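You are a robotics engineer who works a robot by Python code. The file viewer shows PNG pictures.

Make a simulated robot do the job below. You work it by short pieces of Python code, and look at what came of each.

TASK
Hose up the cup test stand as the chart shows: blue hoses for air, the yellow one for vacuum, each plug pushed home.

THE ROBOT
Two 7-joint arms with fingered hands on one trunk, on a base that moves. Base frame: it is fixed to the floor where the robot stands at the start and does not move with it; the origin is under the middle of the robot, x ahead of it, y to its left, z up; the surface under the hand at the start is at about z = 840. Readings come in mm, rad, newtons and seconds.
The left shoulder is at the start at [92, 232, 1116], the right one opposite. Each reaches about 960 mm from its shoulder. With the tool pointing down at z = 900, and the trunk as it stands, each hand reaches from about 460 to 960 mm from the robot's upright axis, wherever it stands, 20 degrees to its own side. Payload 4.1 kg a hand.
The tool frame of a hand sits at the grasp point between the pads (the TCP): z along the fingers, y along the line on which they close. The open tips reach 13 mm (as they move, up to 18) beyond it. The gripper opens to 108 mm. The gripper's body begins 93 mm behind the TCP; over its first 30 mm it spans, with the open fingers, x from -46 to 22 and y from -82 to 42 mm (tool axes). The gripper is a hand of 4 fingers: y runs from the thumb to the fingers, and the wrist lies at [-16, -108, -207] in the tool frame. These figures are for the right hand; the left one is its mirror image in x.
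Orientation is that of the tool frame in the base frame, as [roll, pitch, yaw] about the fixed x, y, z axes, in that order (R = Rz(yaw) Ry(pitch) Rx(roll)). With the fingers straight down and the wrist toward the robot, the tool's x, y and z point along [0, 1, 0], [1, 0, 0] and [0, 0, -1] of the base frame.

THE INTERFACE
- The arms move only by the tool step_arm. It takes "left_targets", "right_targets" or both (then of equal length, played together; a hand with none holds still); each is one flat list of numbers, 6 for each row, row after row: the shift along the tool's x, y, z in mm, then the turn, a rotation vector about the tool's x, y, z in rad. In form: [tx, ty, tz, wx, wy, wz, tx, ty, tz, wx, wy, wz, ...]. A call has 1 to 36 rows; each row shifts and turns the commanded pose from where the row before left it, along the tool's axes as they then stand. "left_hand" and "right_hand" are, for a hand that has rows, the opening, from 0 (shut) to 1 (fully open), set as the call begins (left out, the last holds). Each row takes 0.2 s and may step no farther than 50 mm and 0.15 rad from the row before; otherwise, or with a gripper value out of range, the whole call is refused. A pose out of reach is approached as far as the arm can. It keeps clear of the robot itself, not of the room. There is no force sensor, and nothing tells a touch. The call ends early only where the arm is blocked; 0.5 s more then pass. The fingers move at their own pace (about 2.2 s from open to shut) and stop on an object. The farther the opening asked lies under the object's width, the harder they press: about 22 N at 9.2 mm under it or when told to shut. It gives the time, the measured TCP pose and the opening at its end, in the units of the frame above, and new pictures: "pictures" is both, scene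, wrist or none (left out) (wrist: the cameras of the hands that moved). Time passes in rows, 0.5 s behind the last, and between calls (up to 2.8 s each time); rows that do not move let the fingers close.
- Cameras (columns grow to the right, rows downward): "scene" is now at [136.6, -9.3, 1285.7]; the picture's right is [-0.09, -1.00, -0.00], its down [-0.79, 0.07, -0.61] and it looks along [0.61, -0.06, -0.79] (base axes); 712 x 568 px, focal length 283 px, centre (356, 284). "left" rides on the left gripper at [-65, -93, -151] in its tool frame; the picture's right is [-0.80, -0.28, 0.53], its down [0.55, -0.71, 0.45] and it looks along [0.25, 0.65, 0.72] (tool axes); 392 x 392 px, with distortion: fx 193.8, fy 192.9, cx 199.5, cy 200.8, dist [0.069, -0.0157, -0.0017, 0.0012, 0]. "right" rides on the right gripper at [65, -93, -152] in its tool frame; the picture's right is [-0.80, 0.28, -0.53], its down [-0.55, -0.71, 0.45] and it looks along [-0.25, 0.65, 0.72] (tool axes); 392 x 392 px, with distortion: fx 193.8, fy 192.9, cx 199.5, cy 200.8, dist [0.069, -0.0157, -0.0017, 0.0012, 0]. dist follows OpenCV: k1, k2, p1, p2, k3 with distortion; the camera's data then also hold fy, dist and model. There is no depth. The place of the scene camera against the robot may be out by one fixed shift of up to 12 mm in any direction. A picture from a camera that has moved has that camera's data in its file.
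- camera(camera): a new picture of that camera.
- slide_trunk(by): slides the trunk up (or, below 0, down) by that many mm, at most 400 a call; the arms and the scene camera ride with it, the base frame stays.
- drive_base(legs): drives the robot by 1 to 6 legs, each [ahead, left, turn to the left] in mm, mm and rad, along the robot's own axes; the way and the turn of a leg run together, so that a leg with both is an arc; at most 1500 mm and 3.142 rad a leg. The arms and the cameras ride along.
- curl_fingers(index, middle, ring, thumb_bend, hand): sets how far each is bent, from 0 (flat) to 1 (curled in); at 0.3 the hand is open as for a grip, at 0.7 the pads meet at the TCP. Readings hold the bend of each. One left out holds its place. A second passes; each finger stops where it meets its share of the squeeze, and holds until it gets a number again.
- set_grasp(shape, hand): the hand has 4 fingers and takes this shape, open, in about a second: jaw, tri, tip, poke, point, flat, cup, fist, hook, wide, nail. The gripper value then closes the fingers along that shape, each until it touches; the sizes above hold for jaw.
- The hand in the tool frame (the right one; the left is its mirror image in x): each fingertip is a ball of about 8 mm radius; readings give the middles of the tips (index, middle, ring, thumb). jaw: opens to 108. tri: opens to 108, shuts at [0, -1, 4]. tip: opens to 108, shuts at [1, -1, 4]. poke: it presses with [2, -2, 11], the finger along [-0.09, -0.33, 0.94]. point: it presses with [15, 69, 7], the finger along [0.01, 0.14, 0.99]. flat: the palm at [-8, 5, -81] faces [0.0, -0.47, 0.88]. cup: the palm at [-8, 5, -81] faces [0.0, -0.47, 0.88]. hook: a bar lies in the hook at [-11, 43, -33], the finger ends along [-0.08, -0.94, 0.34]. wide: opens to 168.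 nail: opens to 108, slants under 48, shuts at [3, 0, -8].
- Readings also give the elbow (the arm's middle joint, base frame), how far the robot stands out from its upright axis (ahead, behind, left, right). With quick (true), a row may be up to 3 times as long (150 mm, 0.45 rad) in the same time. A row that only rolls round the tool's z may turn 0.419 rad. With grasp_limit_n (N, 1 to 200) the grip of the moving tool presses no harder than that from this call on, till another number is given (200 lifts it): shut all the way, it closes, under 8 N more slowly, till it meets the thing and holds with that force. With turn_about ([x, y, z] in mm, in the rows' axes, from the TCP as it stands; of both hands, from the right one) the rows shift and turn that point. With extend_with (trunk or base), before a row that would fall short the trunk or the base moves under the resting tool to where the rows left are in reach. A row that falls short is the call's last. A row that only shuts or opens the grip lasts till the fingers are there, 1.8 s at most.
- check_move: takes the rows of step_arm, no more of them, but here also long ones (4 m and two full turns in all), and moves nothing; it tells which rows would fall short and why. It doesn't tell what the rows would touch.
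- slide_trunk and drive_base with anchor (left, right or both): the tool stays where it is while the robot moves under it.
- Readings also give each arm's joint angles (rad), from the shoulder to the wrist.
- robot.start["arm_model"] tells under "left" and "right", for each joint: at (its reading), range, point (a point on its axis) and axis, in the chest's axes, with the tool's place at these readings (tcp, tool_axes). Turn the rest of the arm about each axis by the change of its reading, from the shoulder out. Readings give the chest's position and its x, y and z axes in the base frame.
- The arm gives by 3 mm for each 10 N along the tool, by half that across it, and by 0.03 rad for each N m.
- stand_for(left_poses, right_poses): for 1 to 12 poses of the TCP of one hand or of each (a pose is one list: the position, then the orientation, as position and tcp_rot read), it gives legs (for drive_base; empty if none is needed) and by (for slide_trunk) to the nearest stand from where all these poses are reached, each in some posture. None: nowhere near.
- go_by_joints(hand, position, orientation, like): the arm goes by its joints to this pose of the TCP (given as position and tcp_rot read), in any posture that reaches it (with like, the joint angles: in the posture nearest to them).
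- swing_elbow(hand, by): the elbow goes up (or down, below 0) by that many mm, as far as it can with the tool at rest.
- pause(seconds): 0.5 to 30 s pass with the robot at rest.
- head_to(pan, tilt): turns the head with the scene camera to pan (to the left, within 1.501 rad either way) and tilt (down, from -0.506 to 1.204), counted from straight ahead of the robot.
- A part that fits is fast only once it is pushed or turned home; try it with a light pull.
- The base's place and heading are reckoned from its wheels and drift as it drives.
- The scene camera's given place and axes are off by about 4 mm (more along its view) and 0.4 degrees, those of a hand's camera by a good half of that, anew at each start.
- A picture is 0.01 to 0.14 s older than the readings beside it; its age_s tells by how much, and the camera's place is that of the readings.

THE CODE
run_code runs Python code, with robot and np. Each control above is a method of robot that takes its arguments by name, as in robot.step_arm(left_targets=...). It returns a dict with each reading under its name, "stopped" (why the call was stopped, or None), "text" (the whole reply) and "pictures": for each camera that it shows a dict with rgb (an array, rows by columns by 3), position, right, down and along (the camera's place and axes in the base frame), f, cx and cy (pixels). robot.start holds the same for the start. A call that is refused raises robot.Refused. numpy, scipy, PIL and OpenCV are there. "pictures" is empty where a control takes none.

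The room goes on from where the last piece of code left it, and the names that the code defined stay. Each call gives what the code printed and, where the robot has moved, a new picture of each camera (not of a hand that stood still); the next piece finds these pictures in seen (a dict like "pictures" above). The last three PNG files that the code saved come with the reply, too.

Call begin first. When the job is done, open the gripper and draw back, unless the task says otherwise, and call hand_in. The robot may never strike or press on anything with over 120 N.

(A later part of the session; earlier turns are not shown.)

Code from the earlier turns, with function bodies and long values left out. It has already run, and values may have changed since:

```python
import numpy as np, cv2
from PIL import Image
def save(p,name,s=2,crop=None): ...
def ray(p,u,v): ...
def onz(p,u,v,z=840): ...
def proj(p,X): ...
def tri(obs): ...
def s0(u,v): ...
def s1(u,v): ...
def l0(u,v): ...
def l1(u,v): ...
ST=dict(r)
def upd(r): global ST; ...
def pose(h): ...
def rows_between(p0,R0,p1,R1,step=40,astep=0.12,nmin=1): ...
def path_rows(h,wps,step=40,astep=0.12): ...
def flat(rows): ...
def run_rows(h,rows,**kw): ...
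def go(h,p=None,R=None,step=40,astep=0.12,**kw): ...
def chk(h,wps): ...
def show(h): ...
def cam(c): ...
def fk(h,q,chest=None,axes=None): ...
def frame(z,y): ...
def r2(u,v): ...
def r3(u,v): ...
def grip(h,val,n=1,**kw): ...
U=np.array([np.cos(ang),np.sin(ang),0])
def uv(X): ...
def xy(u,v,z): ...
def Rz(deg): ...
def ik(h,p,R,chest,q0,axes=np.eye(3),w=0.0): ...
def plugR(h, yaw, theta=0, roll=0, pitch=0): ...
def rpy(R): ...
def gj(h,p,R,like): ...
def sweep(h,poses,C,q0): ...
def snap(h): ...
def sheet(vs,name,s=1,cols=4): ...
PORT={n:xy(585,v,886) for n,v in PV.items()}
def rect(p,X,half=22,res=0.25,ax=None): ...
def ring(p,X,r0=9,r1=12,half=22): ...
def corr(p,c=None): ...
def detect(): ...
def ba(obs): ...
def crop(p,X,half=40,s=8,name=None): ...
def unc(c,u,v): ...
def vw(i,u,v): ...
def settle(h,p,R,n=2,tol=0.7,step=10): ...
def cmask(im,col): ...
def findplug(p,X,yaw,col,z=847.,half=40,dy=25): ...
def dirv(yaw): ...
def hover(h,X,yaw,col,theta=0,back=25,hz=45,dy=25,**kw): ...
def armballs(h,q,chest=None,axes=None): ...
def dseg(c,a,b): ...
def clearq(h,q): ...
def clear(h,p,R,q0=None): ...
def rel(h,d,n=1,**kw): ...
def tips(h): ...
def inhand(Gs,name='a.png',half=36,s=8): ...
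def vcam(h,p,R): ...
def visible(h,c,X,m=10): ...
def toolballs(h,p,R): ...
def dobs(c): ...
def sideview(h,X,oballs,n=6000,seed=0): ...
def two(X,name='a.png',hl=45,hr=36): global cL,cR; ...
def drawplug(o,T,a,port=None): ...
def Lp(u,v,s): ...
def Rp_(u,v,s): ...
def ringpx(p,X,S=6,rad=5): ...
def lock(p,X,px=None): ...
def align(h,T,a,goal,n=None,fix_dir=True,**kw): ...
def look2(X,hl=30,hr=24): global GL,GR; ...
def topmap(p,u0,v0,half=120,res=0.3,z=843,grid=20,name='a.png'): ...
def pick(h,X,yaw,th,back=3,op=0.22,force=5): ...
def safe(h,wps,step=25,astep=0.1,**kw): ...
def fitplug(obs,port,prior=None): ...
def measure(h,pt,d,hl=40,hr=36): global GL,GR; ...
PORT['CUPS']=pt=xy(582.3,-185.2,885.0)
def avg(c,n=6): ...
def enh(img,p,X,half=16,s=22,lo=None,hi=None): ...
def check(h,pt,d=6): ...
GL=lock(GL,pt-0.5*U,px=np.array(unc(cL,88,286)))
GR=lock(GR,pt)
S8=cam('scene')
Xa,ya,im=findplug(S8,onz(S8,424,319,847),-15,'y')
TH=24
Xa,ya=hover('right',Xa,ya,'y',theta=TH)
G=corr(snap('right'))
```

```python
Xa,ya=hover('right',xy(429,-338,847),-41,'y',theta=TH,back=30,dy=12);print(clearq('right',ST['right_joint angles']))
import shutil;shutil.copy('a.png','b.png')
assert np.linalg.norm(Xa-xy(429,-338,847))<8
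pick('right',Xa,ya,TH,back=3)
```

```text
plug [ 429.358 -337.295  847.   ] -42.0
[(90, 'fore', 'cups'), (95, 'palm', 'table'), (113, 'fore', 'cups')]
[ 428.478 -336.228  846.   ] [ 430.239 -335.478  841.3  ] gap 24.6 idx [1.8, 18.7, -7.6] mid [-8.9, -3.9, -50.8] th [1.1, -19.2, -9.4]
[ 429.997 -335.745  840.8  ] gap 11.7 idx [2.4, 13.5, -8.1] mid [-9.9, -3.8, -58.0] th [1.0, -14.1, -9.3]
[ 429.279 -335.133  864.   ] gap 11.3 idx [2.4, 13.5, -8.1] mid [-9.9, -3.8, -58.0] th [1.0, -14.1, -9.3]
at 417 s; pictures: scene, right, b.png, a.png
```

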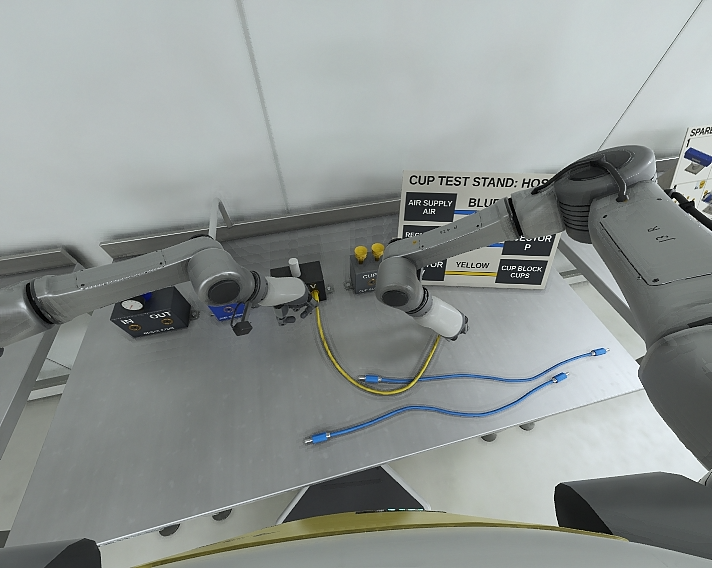

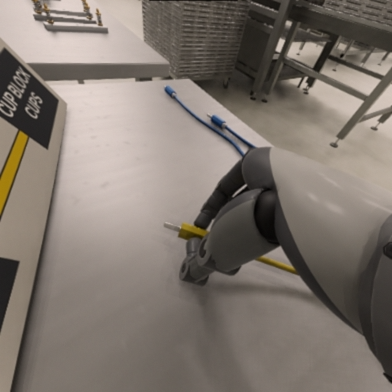

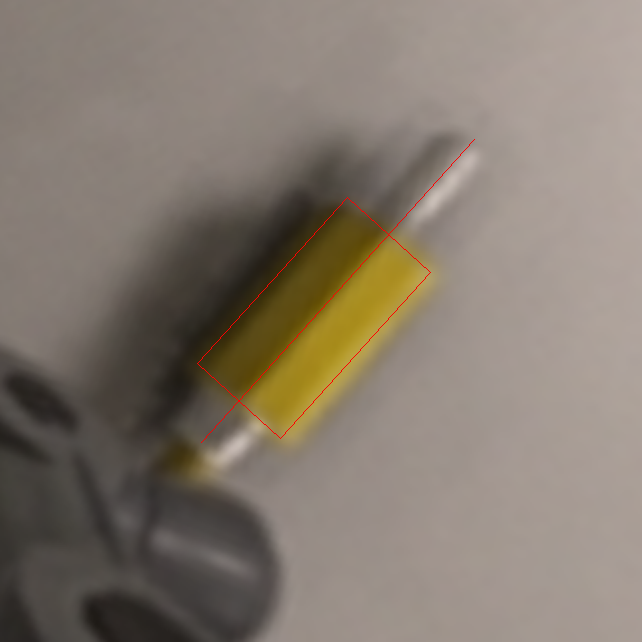

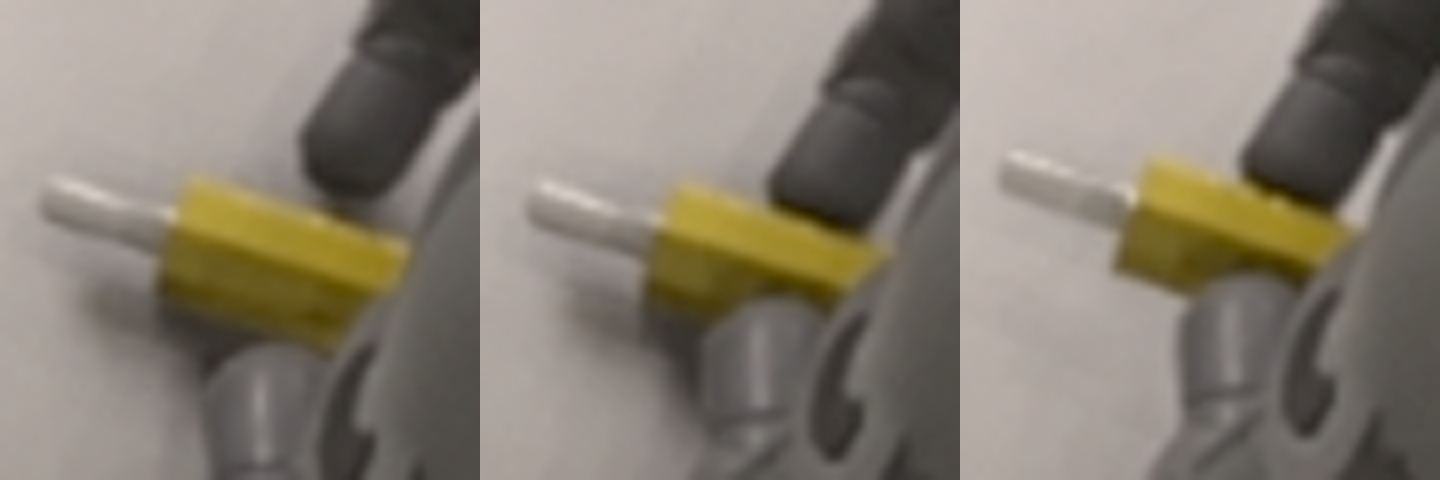

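```python
def approach(h,pt,th,roll,d=30,via=[],**kw):
    s=1 if h=='right' else -1;R=plugR(h,8.5,th,roll);tip=np.array([s*(2+32*np.cos(np.radians(th))),0,-7+32*np.sin(np.radians(th))])
    wps=via+[(pt-d*U-R@tip,R)];t=chk(h,wps)
    if not t.startswith('every'):print(t);return
    if not safe(h,wps,step=12,astep=0.07,**kw):return
    upd(robot.pause(seconds=0.5));print(tips(h));return measure(h,pt,d*0.8,hl=36,hr=30)
o=approach('right',pt,18,40,via=[(xy(470,-260,885),plugR('right',-15,20,15))],right_hand=0.0,grasp_limit_n=9)
```

```text
right [ 469.533 -259.957  885.3  ] [ 1.39  0.74 -1.82  1.89 -2.01  1.48  0.42] gap 9.8 [(86, 'palm', 'table'), (112, 'cam', 'cups')]
right [ 520.282 -180.182  878.9  ] [ 1.32  0.85 -1.74  1.83 -2.05  0.94 -0.07] gap 9.8 [(58, 'palm', 'table'), (73, 'palm', 'cup')]
[ 520.707 -180.043  878.8  ] gap 9.7 idx [3.3, 11.8, -7.6] mid [-9.2, -3.0, -59.8] th [1.4, -13.7, -8.9]
at 422 s; pictures: scene, right, a.png
```

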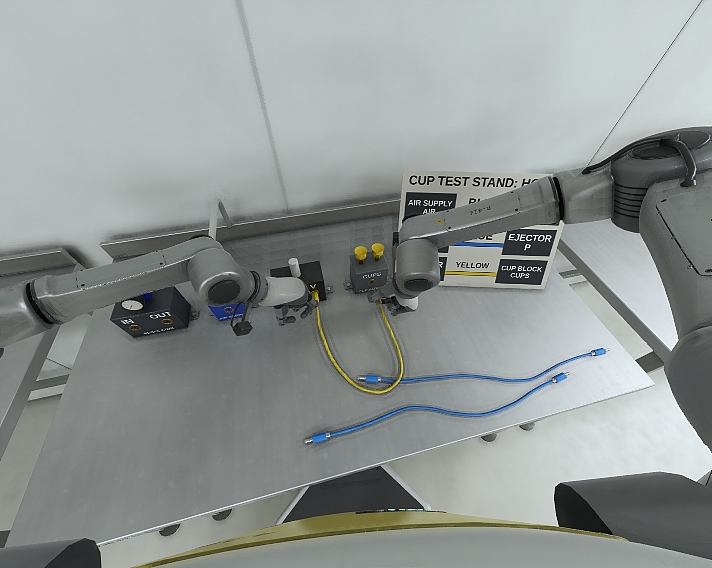

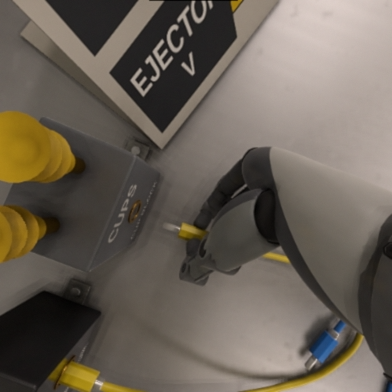

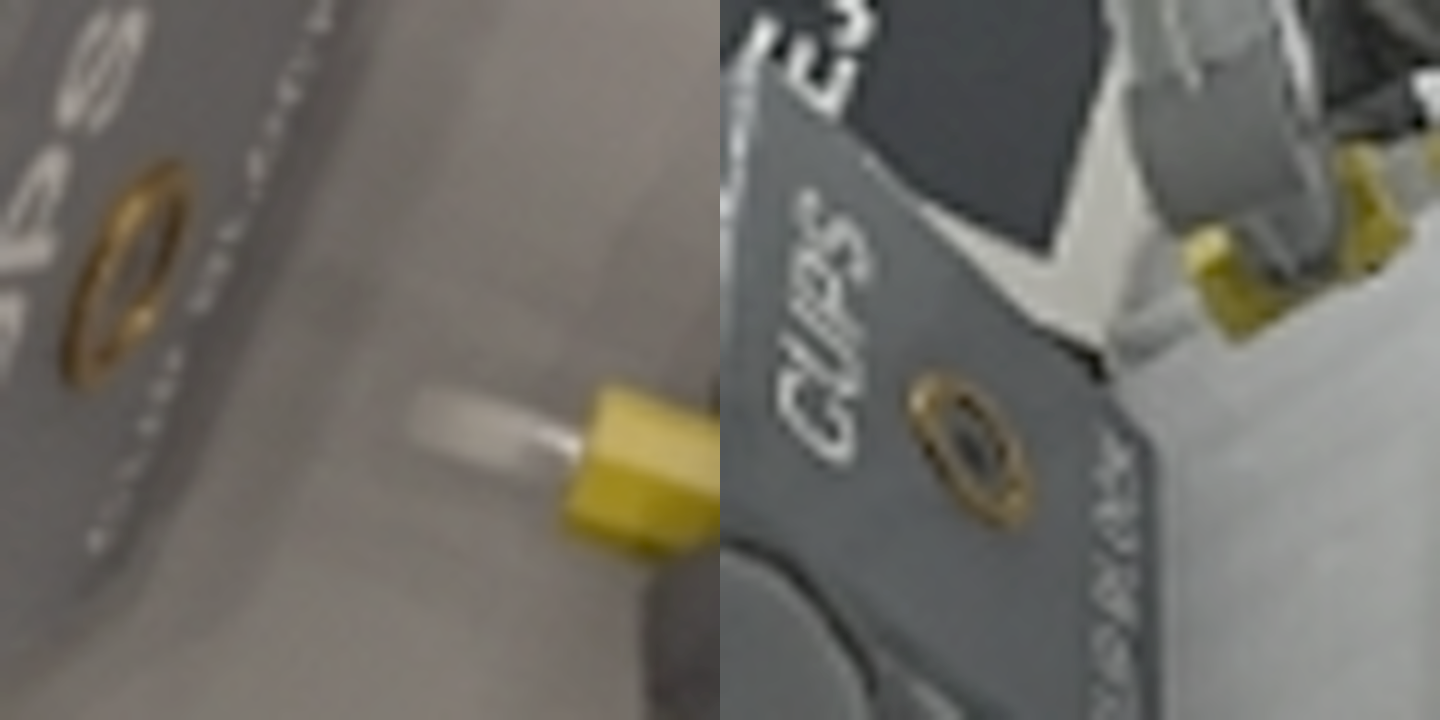

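```python
PORT['CUPS']=pt=xy(583,-185.0,885.0)
GL=lock(GL,pt);GR=lock(GR,pt)
T,a=fitplug([Lp(412,416,30),Lp(580,460,14),Rp_(1113,354,30),Rp_(1213,292,14),Rp_(1385,195,-14),Rp_(1432,168,-21)],pt)
Image.fromarray(drawplug(o,T,a,pt)).save('b.png')
align('right',T,a,pt-7*U);print(tips('right'));upd(robot.pause(seconds=0.5))
def check2(h,pt,d,own=True):
    global GL,GR,cL,cR
    o_='left' if h=='right' else 'right'
    GL=corr(snap(h));GR=corr(snap(o_))
    if own:GL=lock(GL,pt)
    GR=lock(GR,pt);out=[];out2=[]
    for G in(GL,GR):
        im,cc=enh(avg(G['hand'],4),G,pt-(d+6)*U,half=20 if G is GR else 24,s=18 if G is GR else 15)
        if G is GL:cL=cc
        else:cR=cc
        out.append(im)
    o=np.hstack(out);Image.fromarray(np.vstack([o,drawplug(o,pt-d*U,U,pt)])).save('a.png');return o
o=check2('right',pt,7)
```

```text
lock shift px [ 1.667 -0.167] 0.83
lock shift px [ 0.5   -0.667] 0.89
tip-port [-28.93    2.168   1.827] yaw,pitch [6.034 7.058] ds 0.7 res [-0.  -0.1  0.   0.  -0.  -0.1 -0.2  0.4  0.2 -0.1  0.1 -0.1  0.1] in hand [34.174 -3.062  2.837] [ 0.946 -0.16   0.281]
[ 542.611 -178.261  881.3  ] gap 10.0 idx [3.3, 11.8, -7.6] mid [-9.2, -3.0, -59.8] th [1.4, -13.7, -8.9]
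lock shift px [ 0.667 -1.833] 0.82
lock shift px [ 0.5   -0.667] 0.86
at 426 s; pictures: scene, right, b.png, a.png
```

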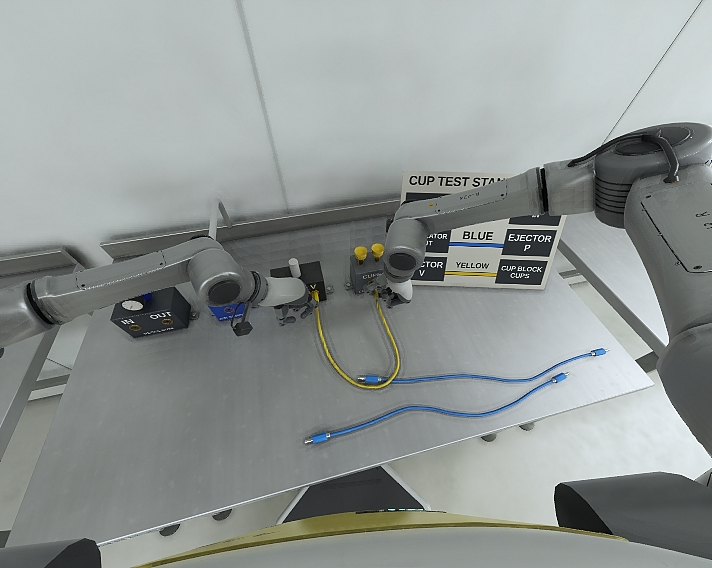

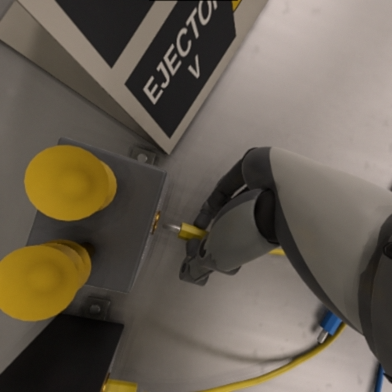

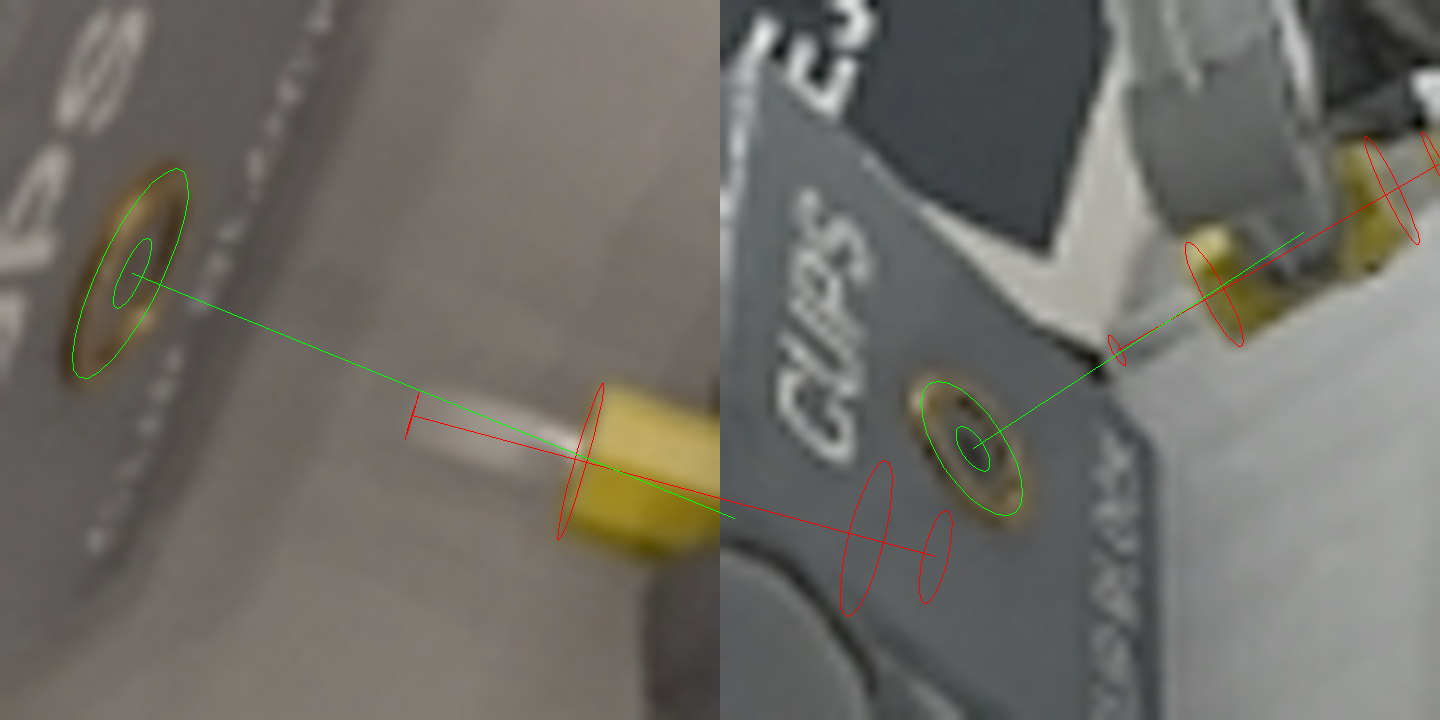

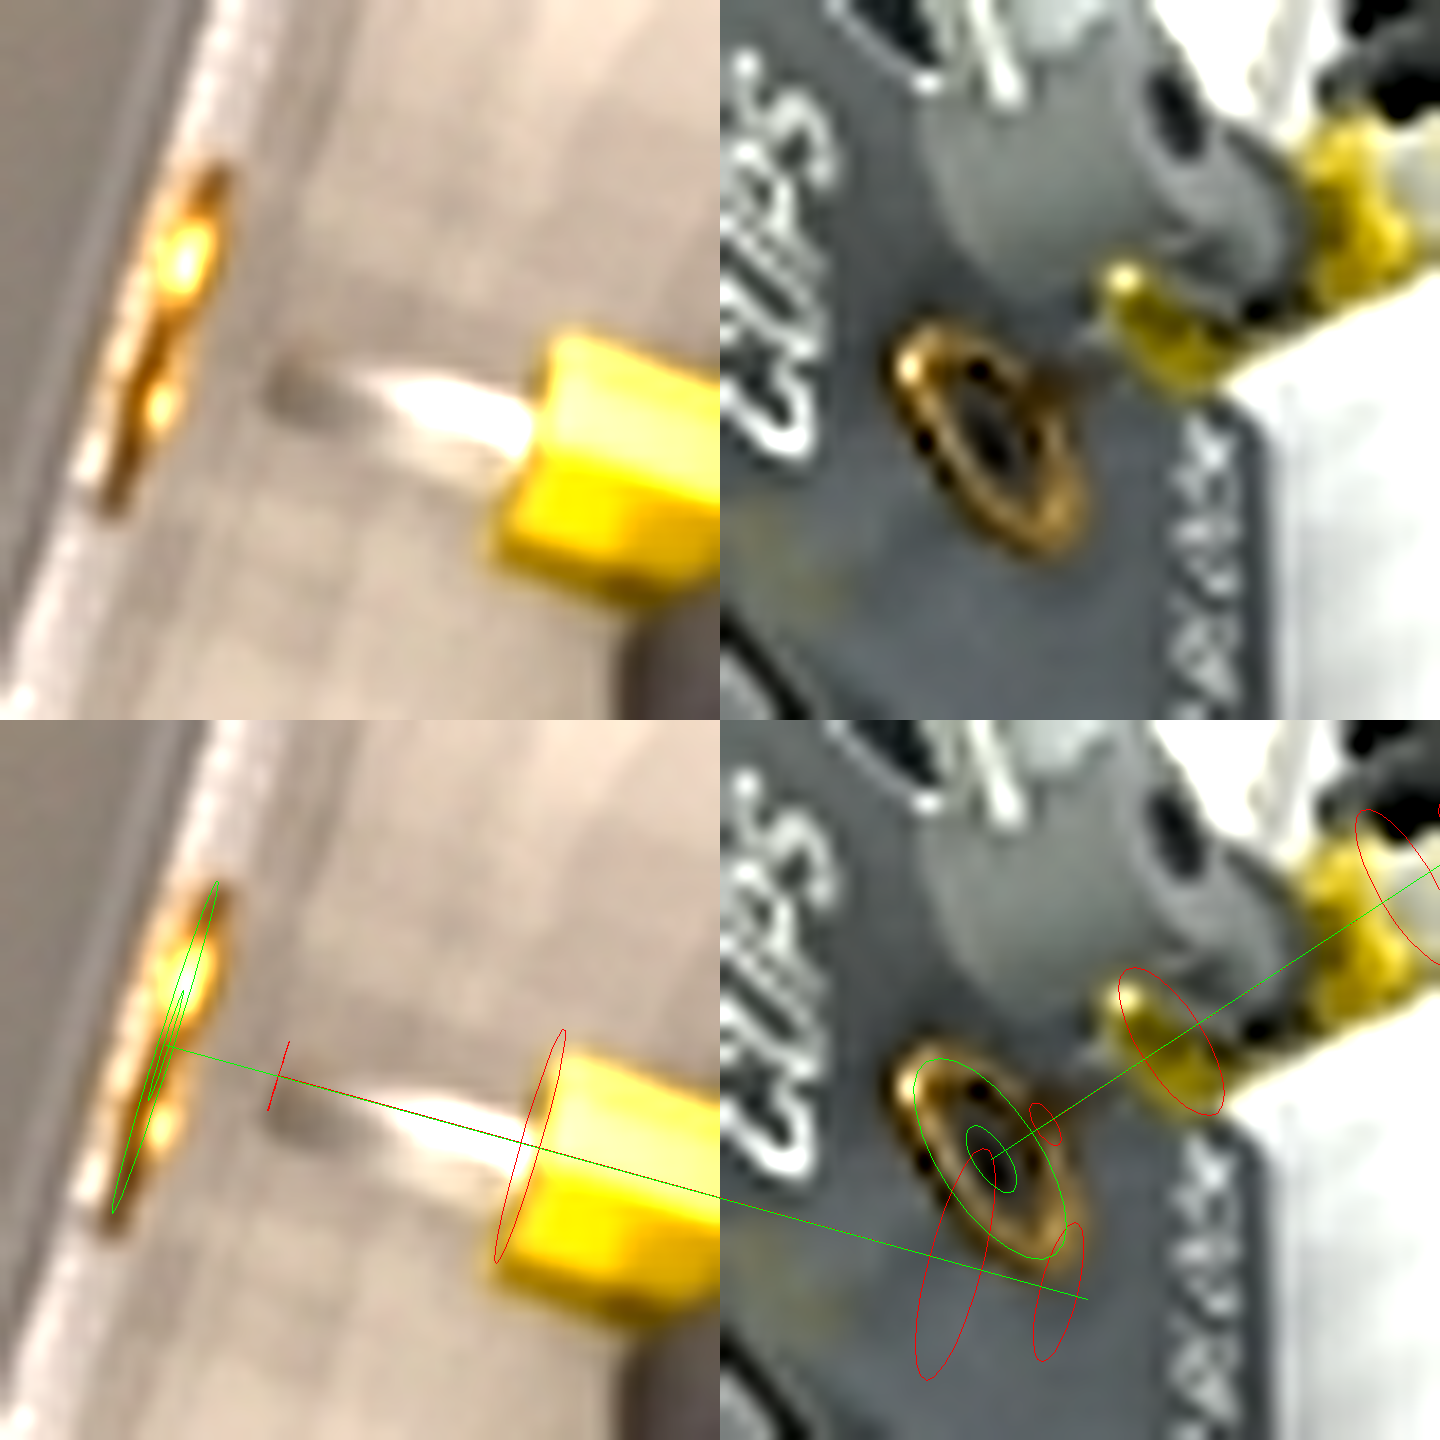

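```python
rel('right',xy(4.5,-0.9,-0.6),n=3);print(tips('right'));o=check2('right',pt,2.5,own=False)
```

```text
[ 547.27  -179.564  881.3  ] gap 9.9 idx [3.0, 12.9, -8.3] mid [-9.2, -3.0, -59.8] th [1.4, -13.7, -8.9]
lock shift px [ 0.333 -0.667] 0.72
at 432 s; pictures: scene, right, a.png
```

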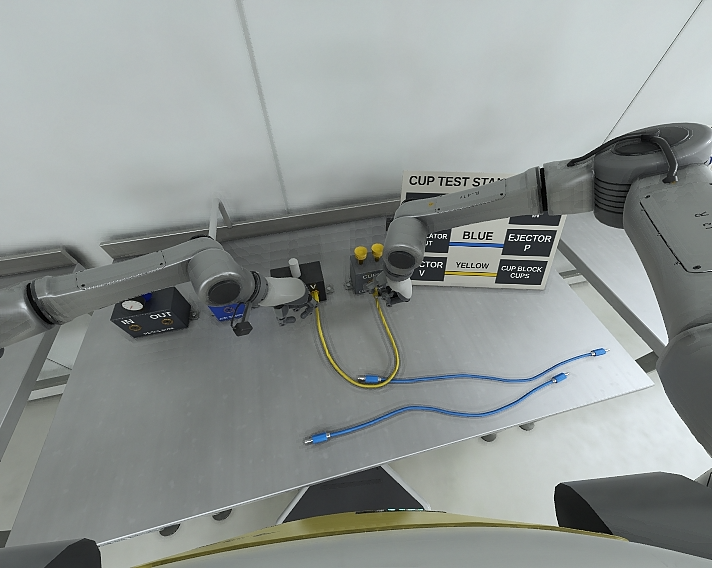

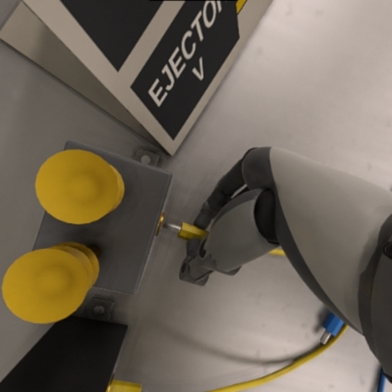

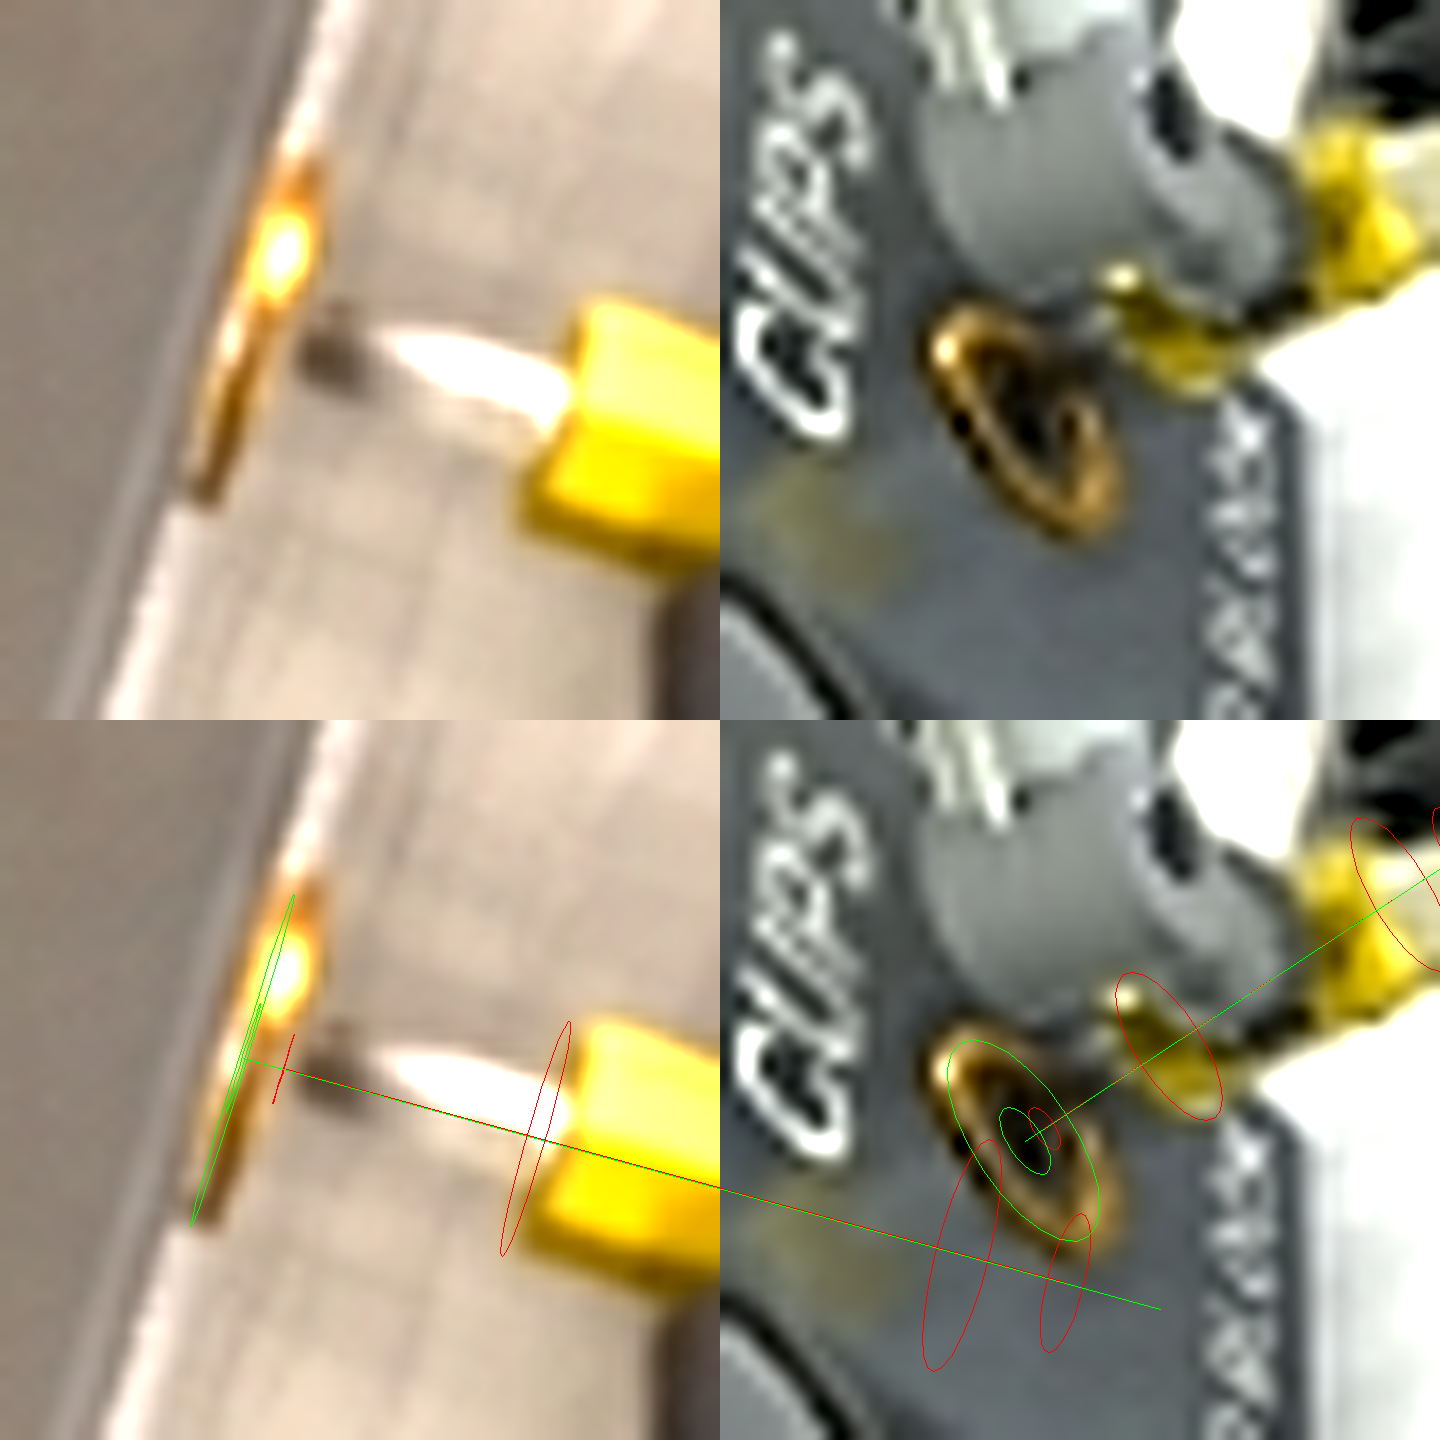

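```python
rel('right',xy(0.8,0.1,-1.1),n=2);print(tips('right'));o=check2('right',pt,1.5,own=False)
```

```text
[ 547.101 -177.314  878.8  ] gap 9.9 idx [2.5, 12.7, -7.3] mid [-9.2, -3.0, -59.8] th [1.5, -12.9, -8.9]
lock shift px [ 0.333 -0.833] 0.77
at 437 s; pictures: scene, a.png
```

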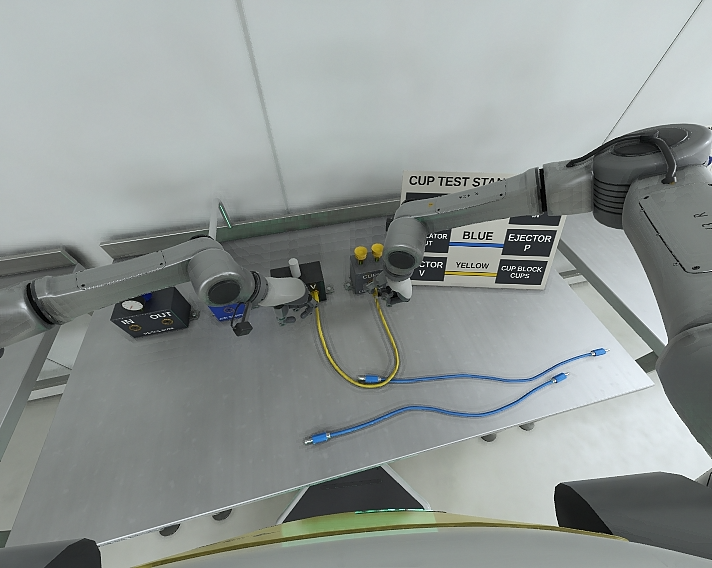

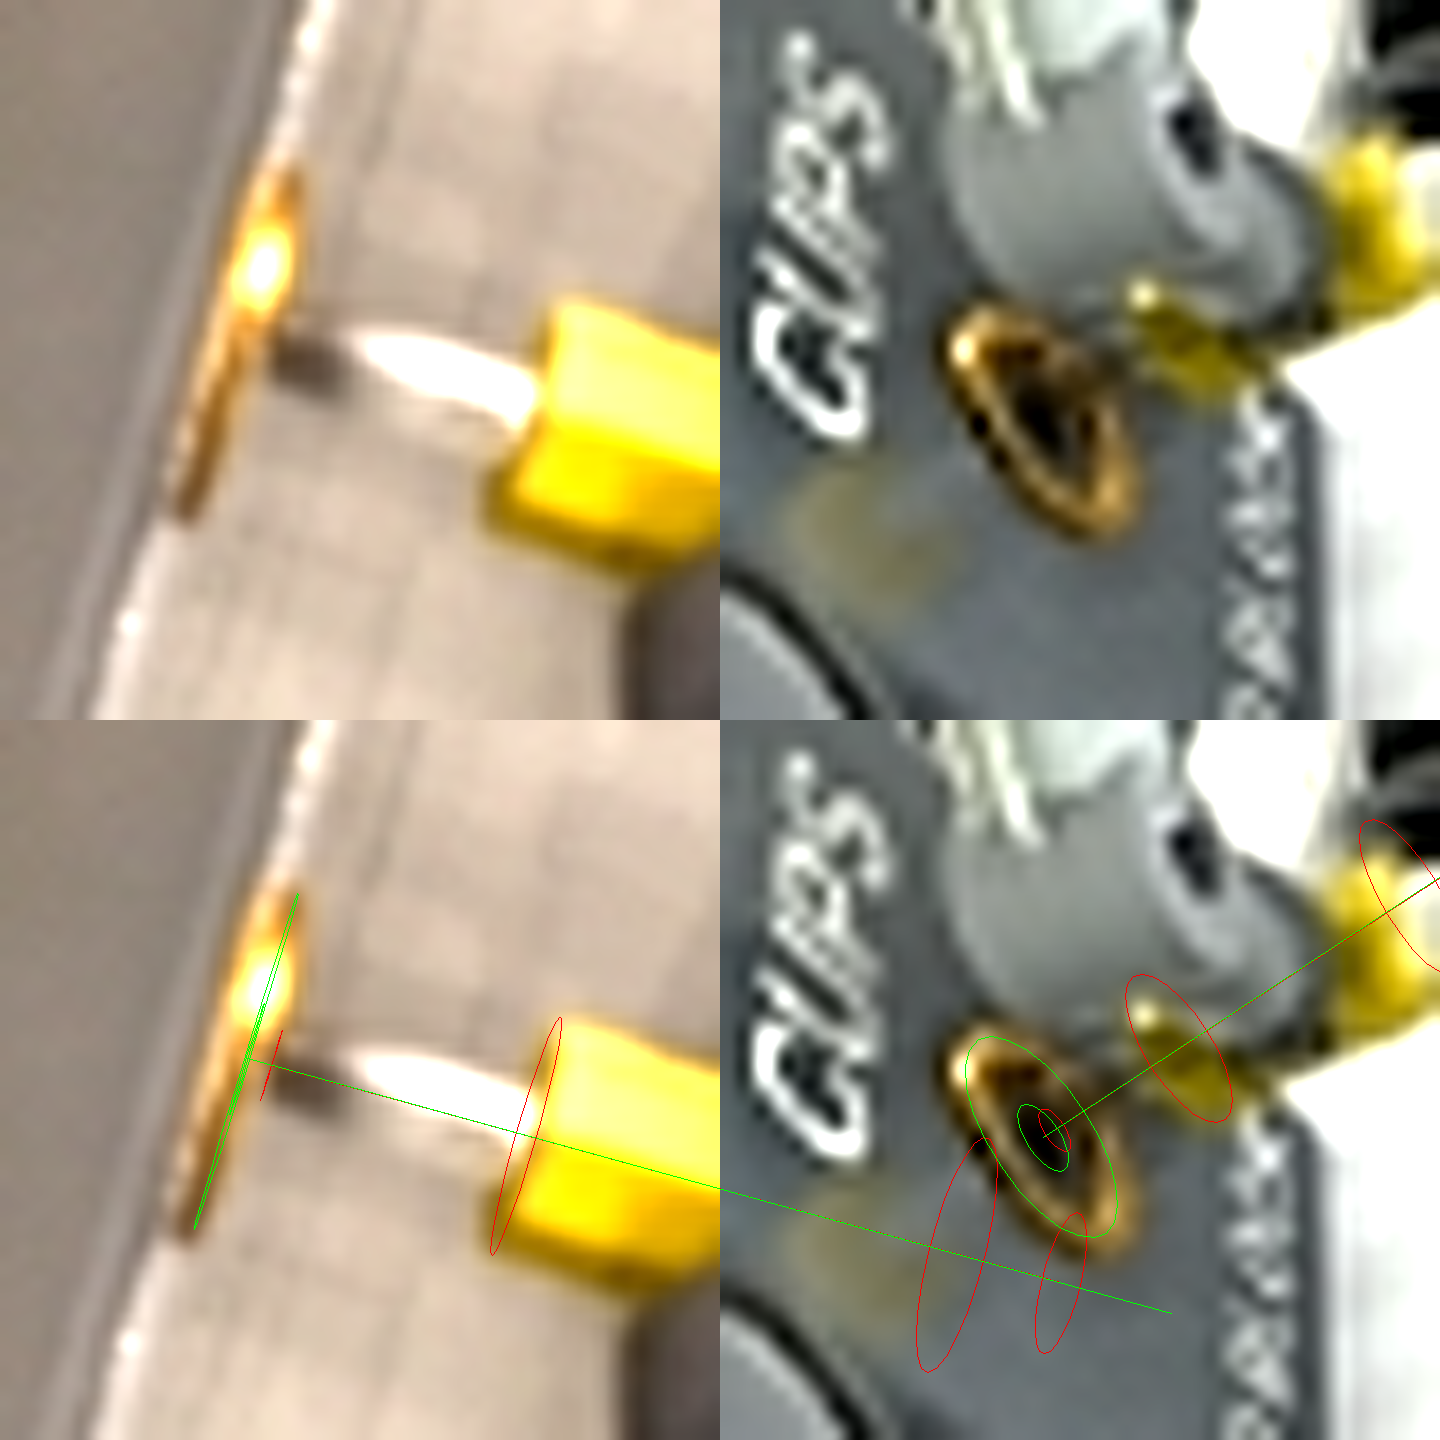

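```python
rel('right',xy(1.5,0.3,-0.3),n=2);rel('right',xy(4.5,0,0),n=5);print(tips('right'));o=check2('right',pt,-3.5,own=False)
```

```text
[ 554.163 -178.774  879.6  ] gap 9.8 idx [3.2, 13.3, -7.8] mid [-9.2, -3.0, -59.8] th [0.9, -13.2, -8.2]
lock shift px [ 0.667 -0.667] 0.49
at 443 s; pictures: scene, right, a.png
```

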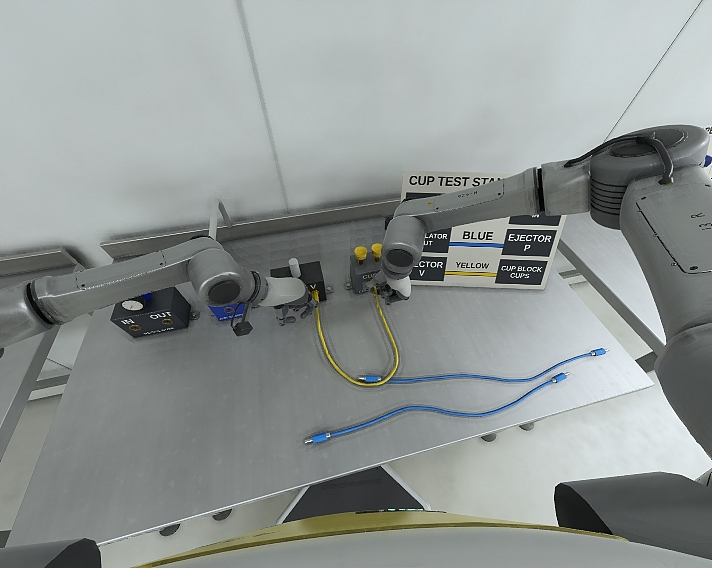

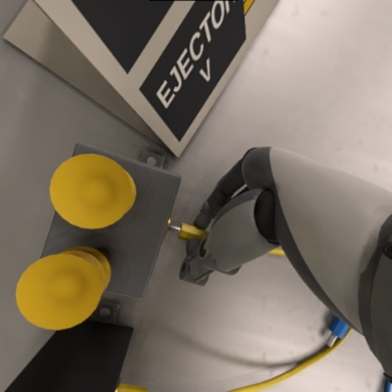

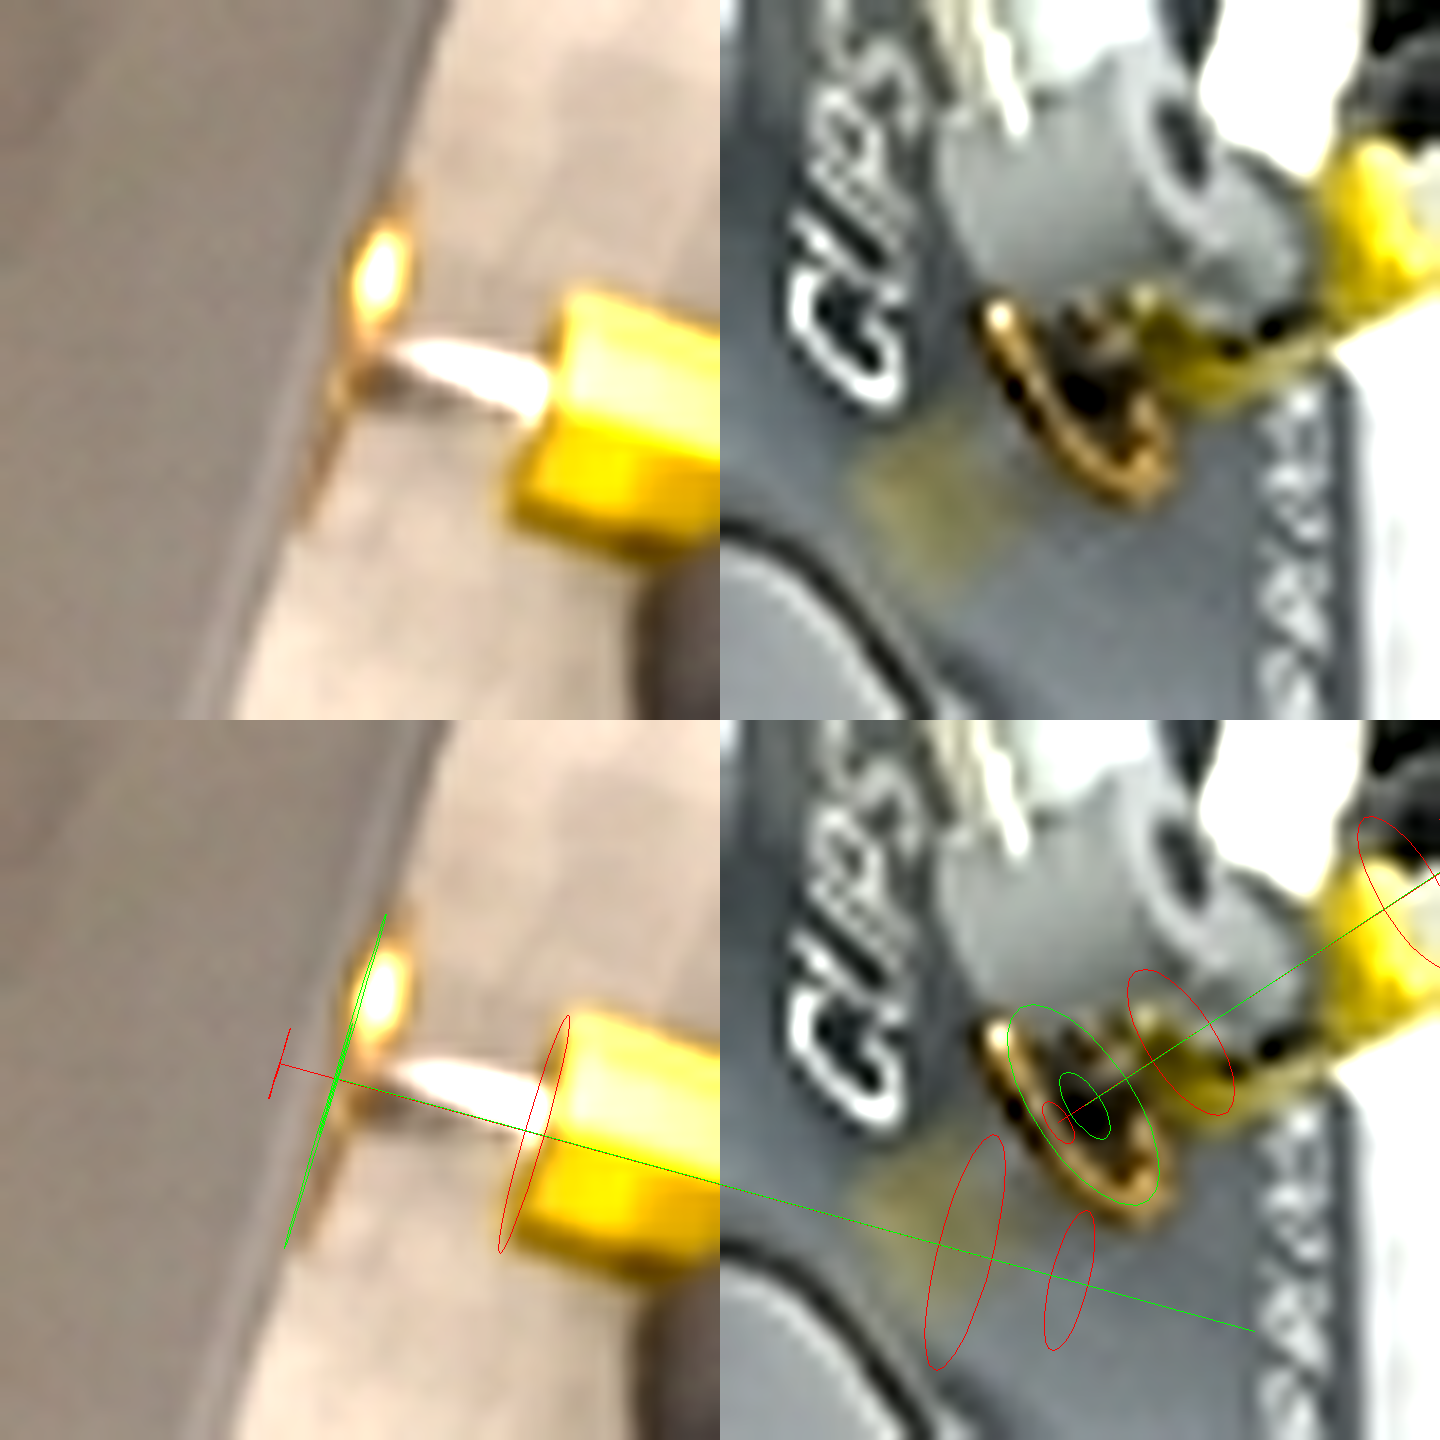

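```python
rel('right',xy(8.5,0,1.2),n=6);print(tips('right'));o=check2('right',pt,-11,own=False)
```

```text
[ 561.734 -180.209  880.7  ] gap 10.0 idx [2.9, 12.0, -7.7] mid [-8.8, -1.4, -62.9] th [0.9, -13.2, -8.2]
lock shift px [ 0.833 -0.167] 0.56
at 444 s; pictures: scene, right, a.png
```

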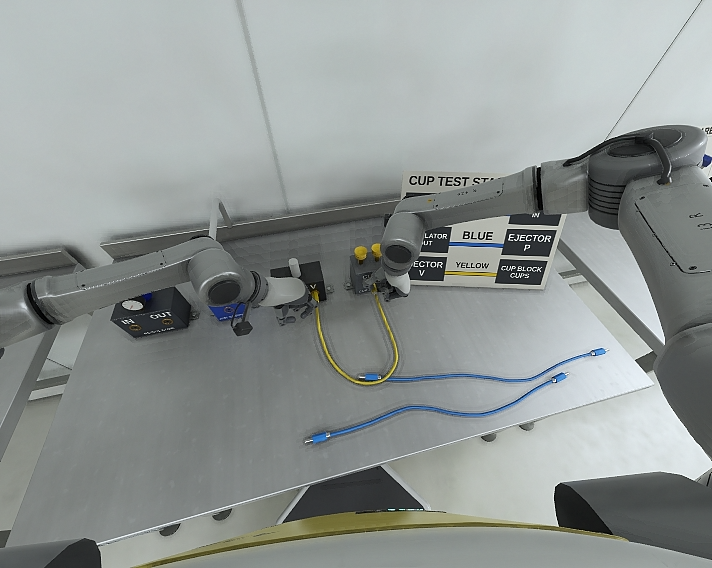

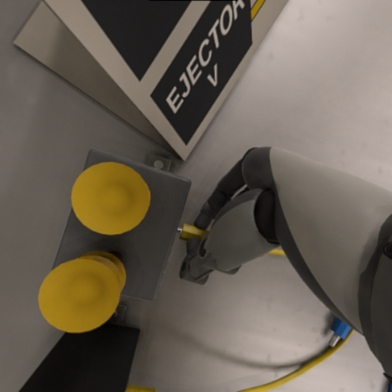

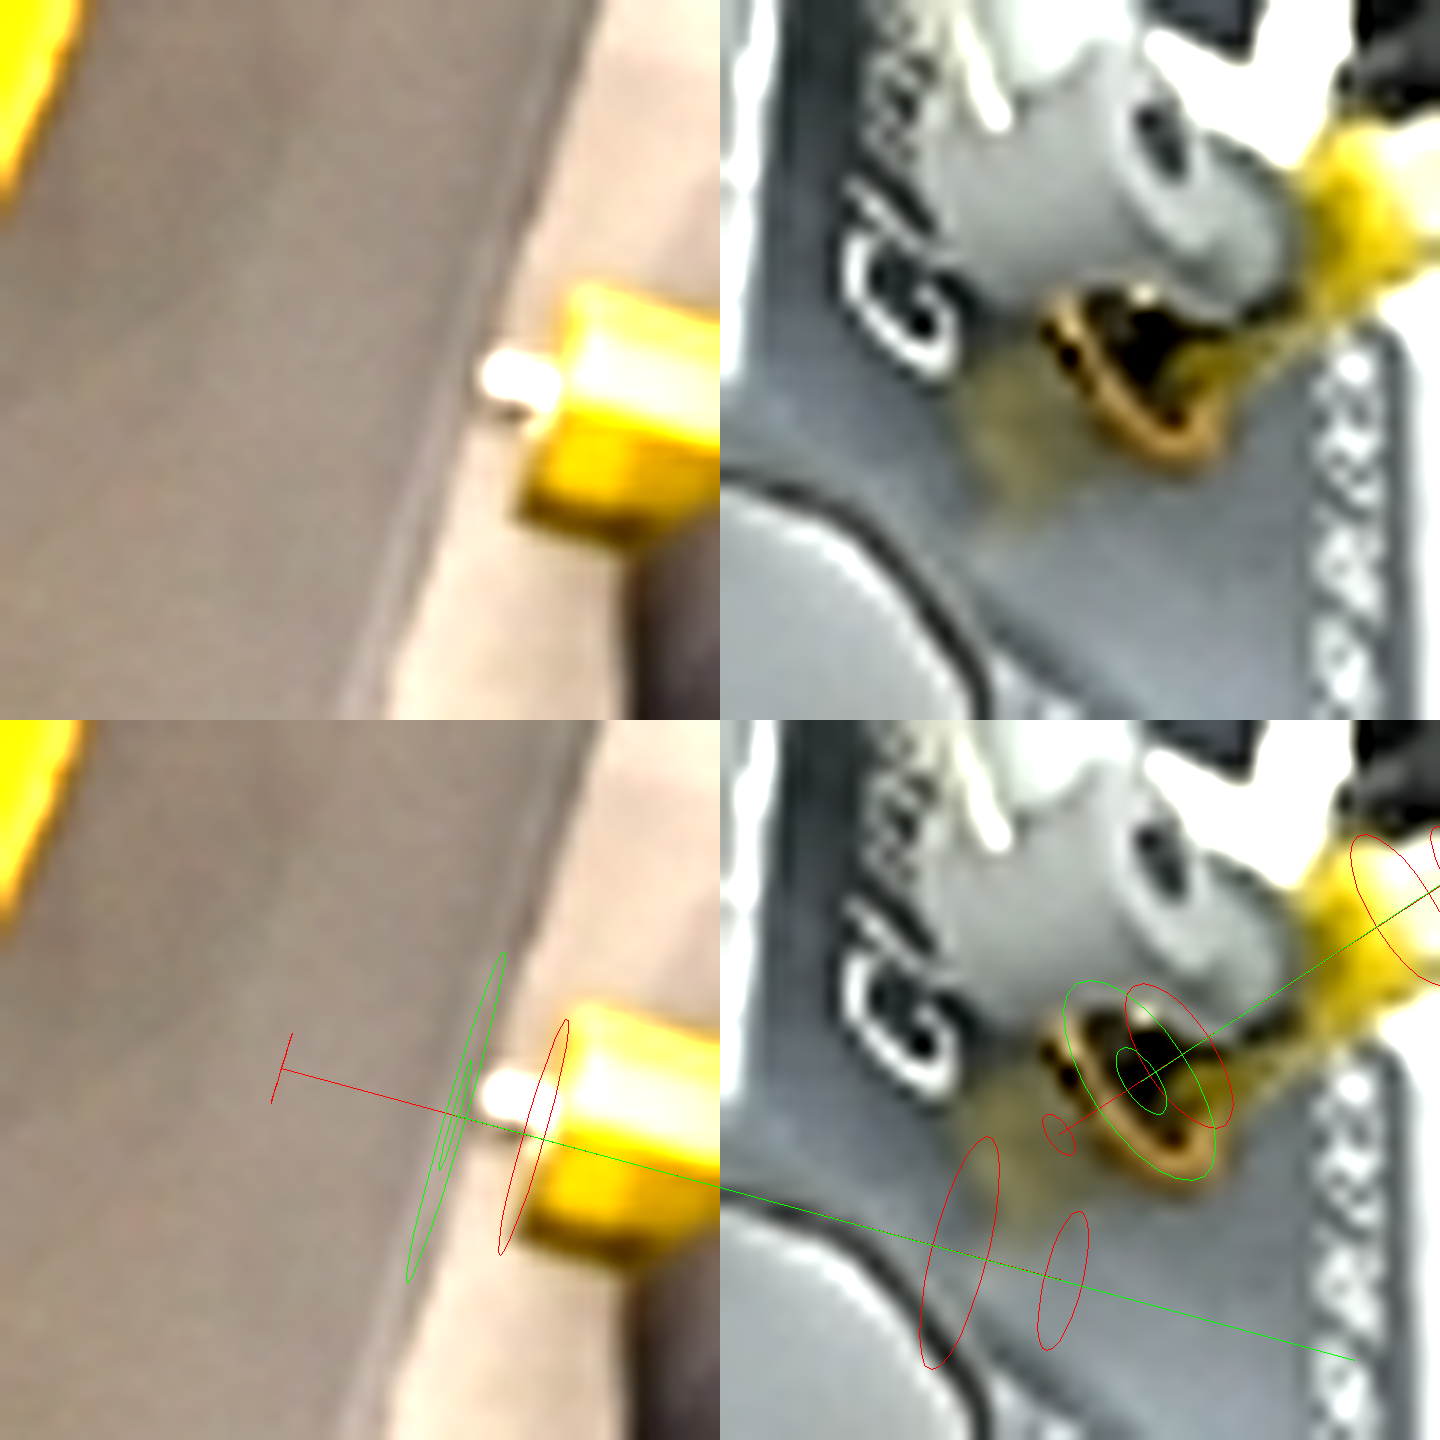

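```python
rel('right',xy(2.5,0.3,0),n=2);print(tips('right'))
grip('right',0.21,n=2);print(tips('right'))
rel('right',xy(-20.5,0,0),n=4);print(tips('right'));upd(robot.pause(seconds=0.5))
o=measure('right',pt,22,hl=36,hr=30);Image.fromarray(drawplug(o,pt+11.5*U,U,pt)).save('a.png')
```

```text
[ 562.787 -181.276  881.1  ] gap 10.1 idx [2.9, 12.0, -7.7] mid [-8.8, -1.4, -62.9] th [2.3, -13.5, -8.8]
[ 565.467 -180.261  880.1  ] gap 23.7 idx [1.8, 20.0, -7.7] mid [-8.9, -4.2, -50.7] th [-0.3, -19.5, -9.0]
[ 543.255 -179.368  880.6  ] gap 23.7 idx [1.8, 20.0, -7.7] mid [-8.9, -4.2, -50.7] th [-0.3, -19.5, -9.0]
at 449 s; pictures: scene, right, a.png
```

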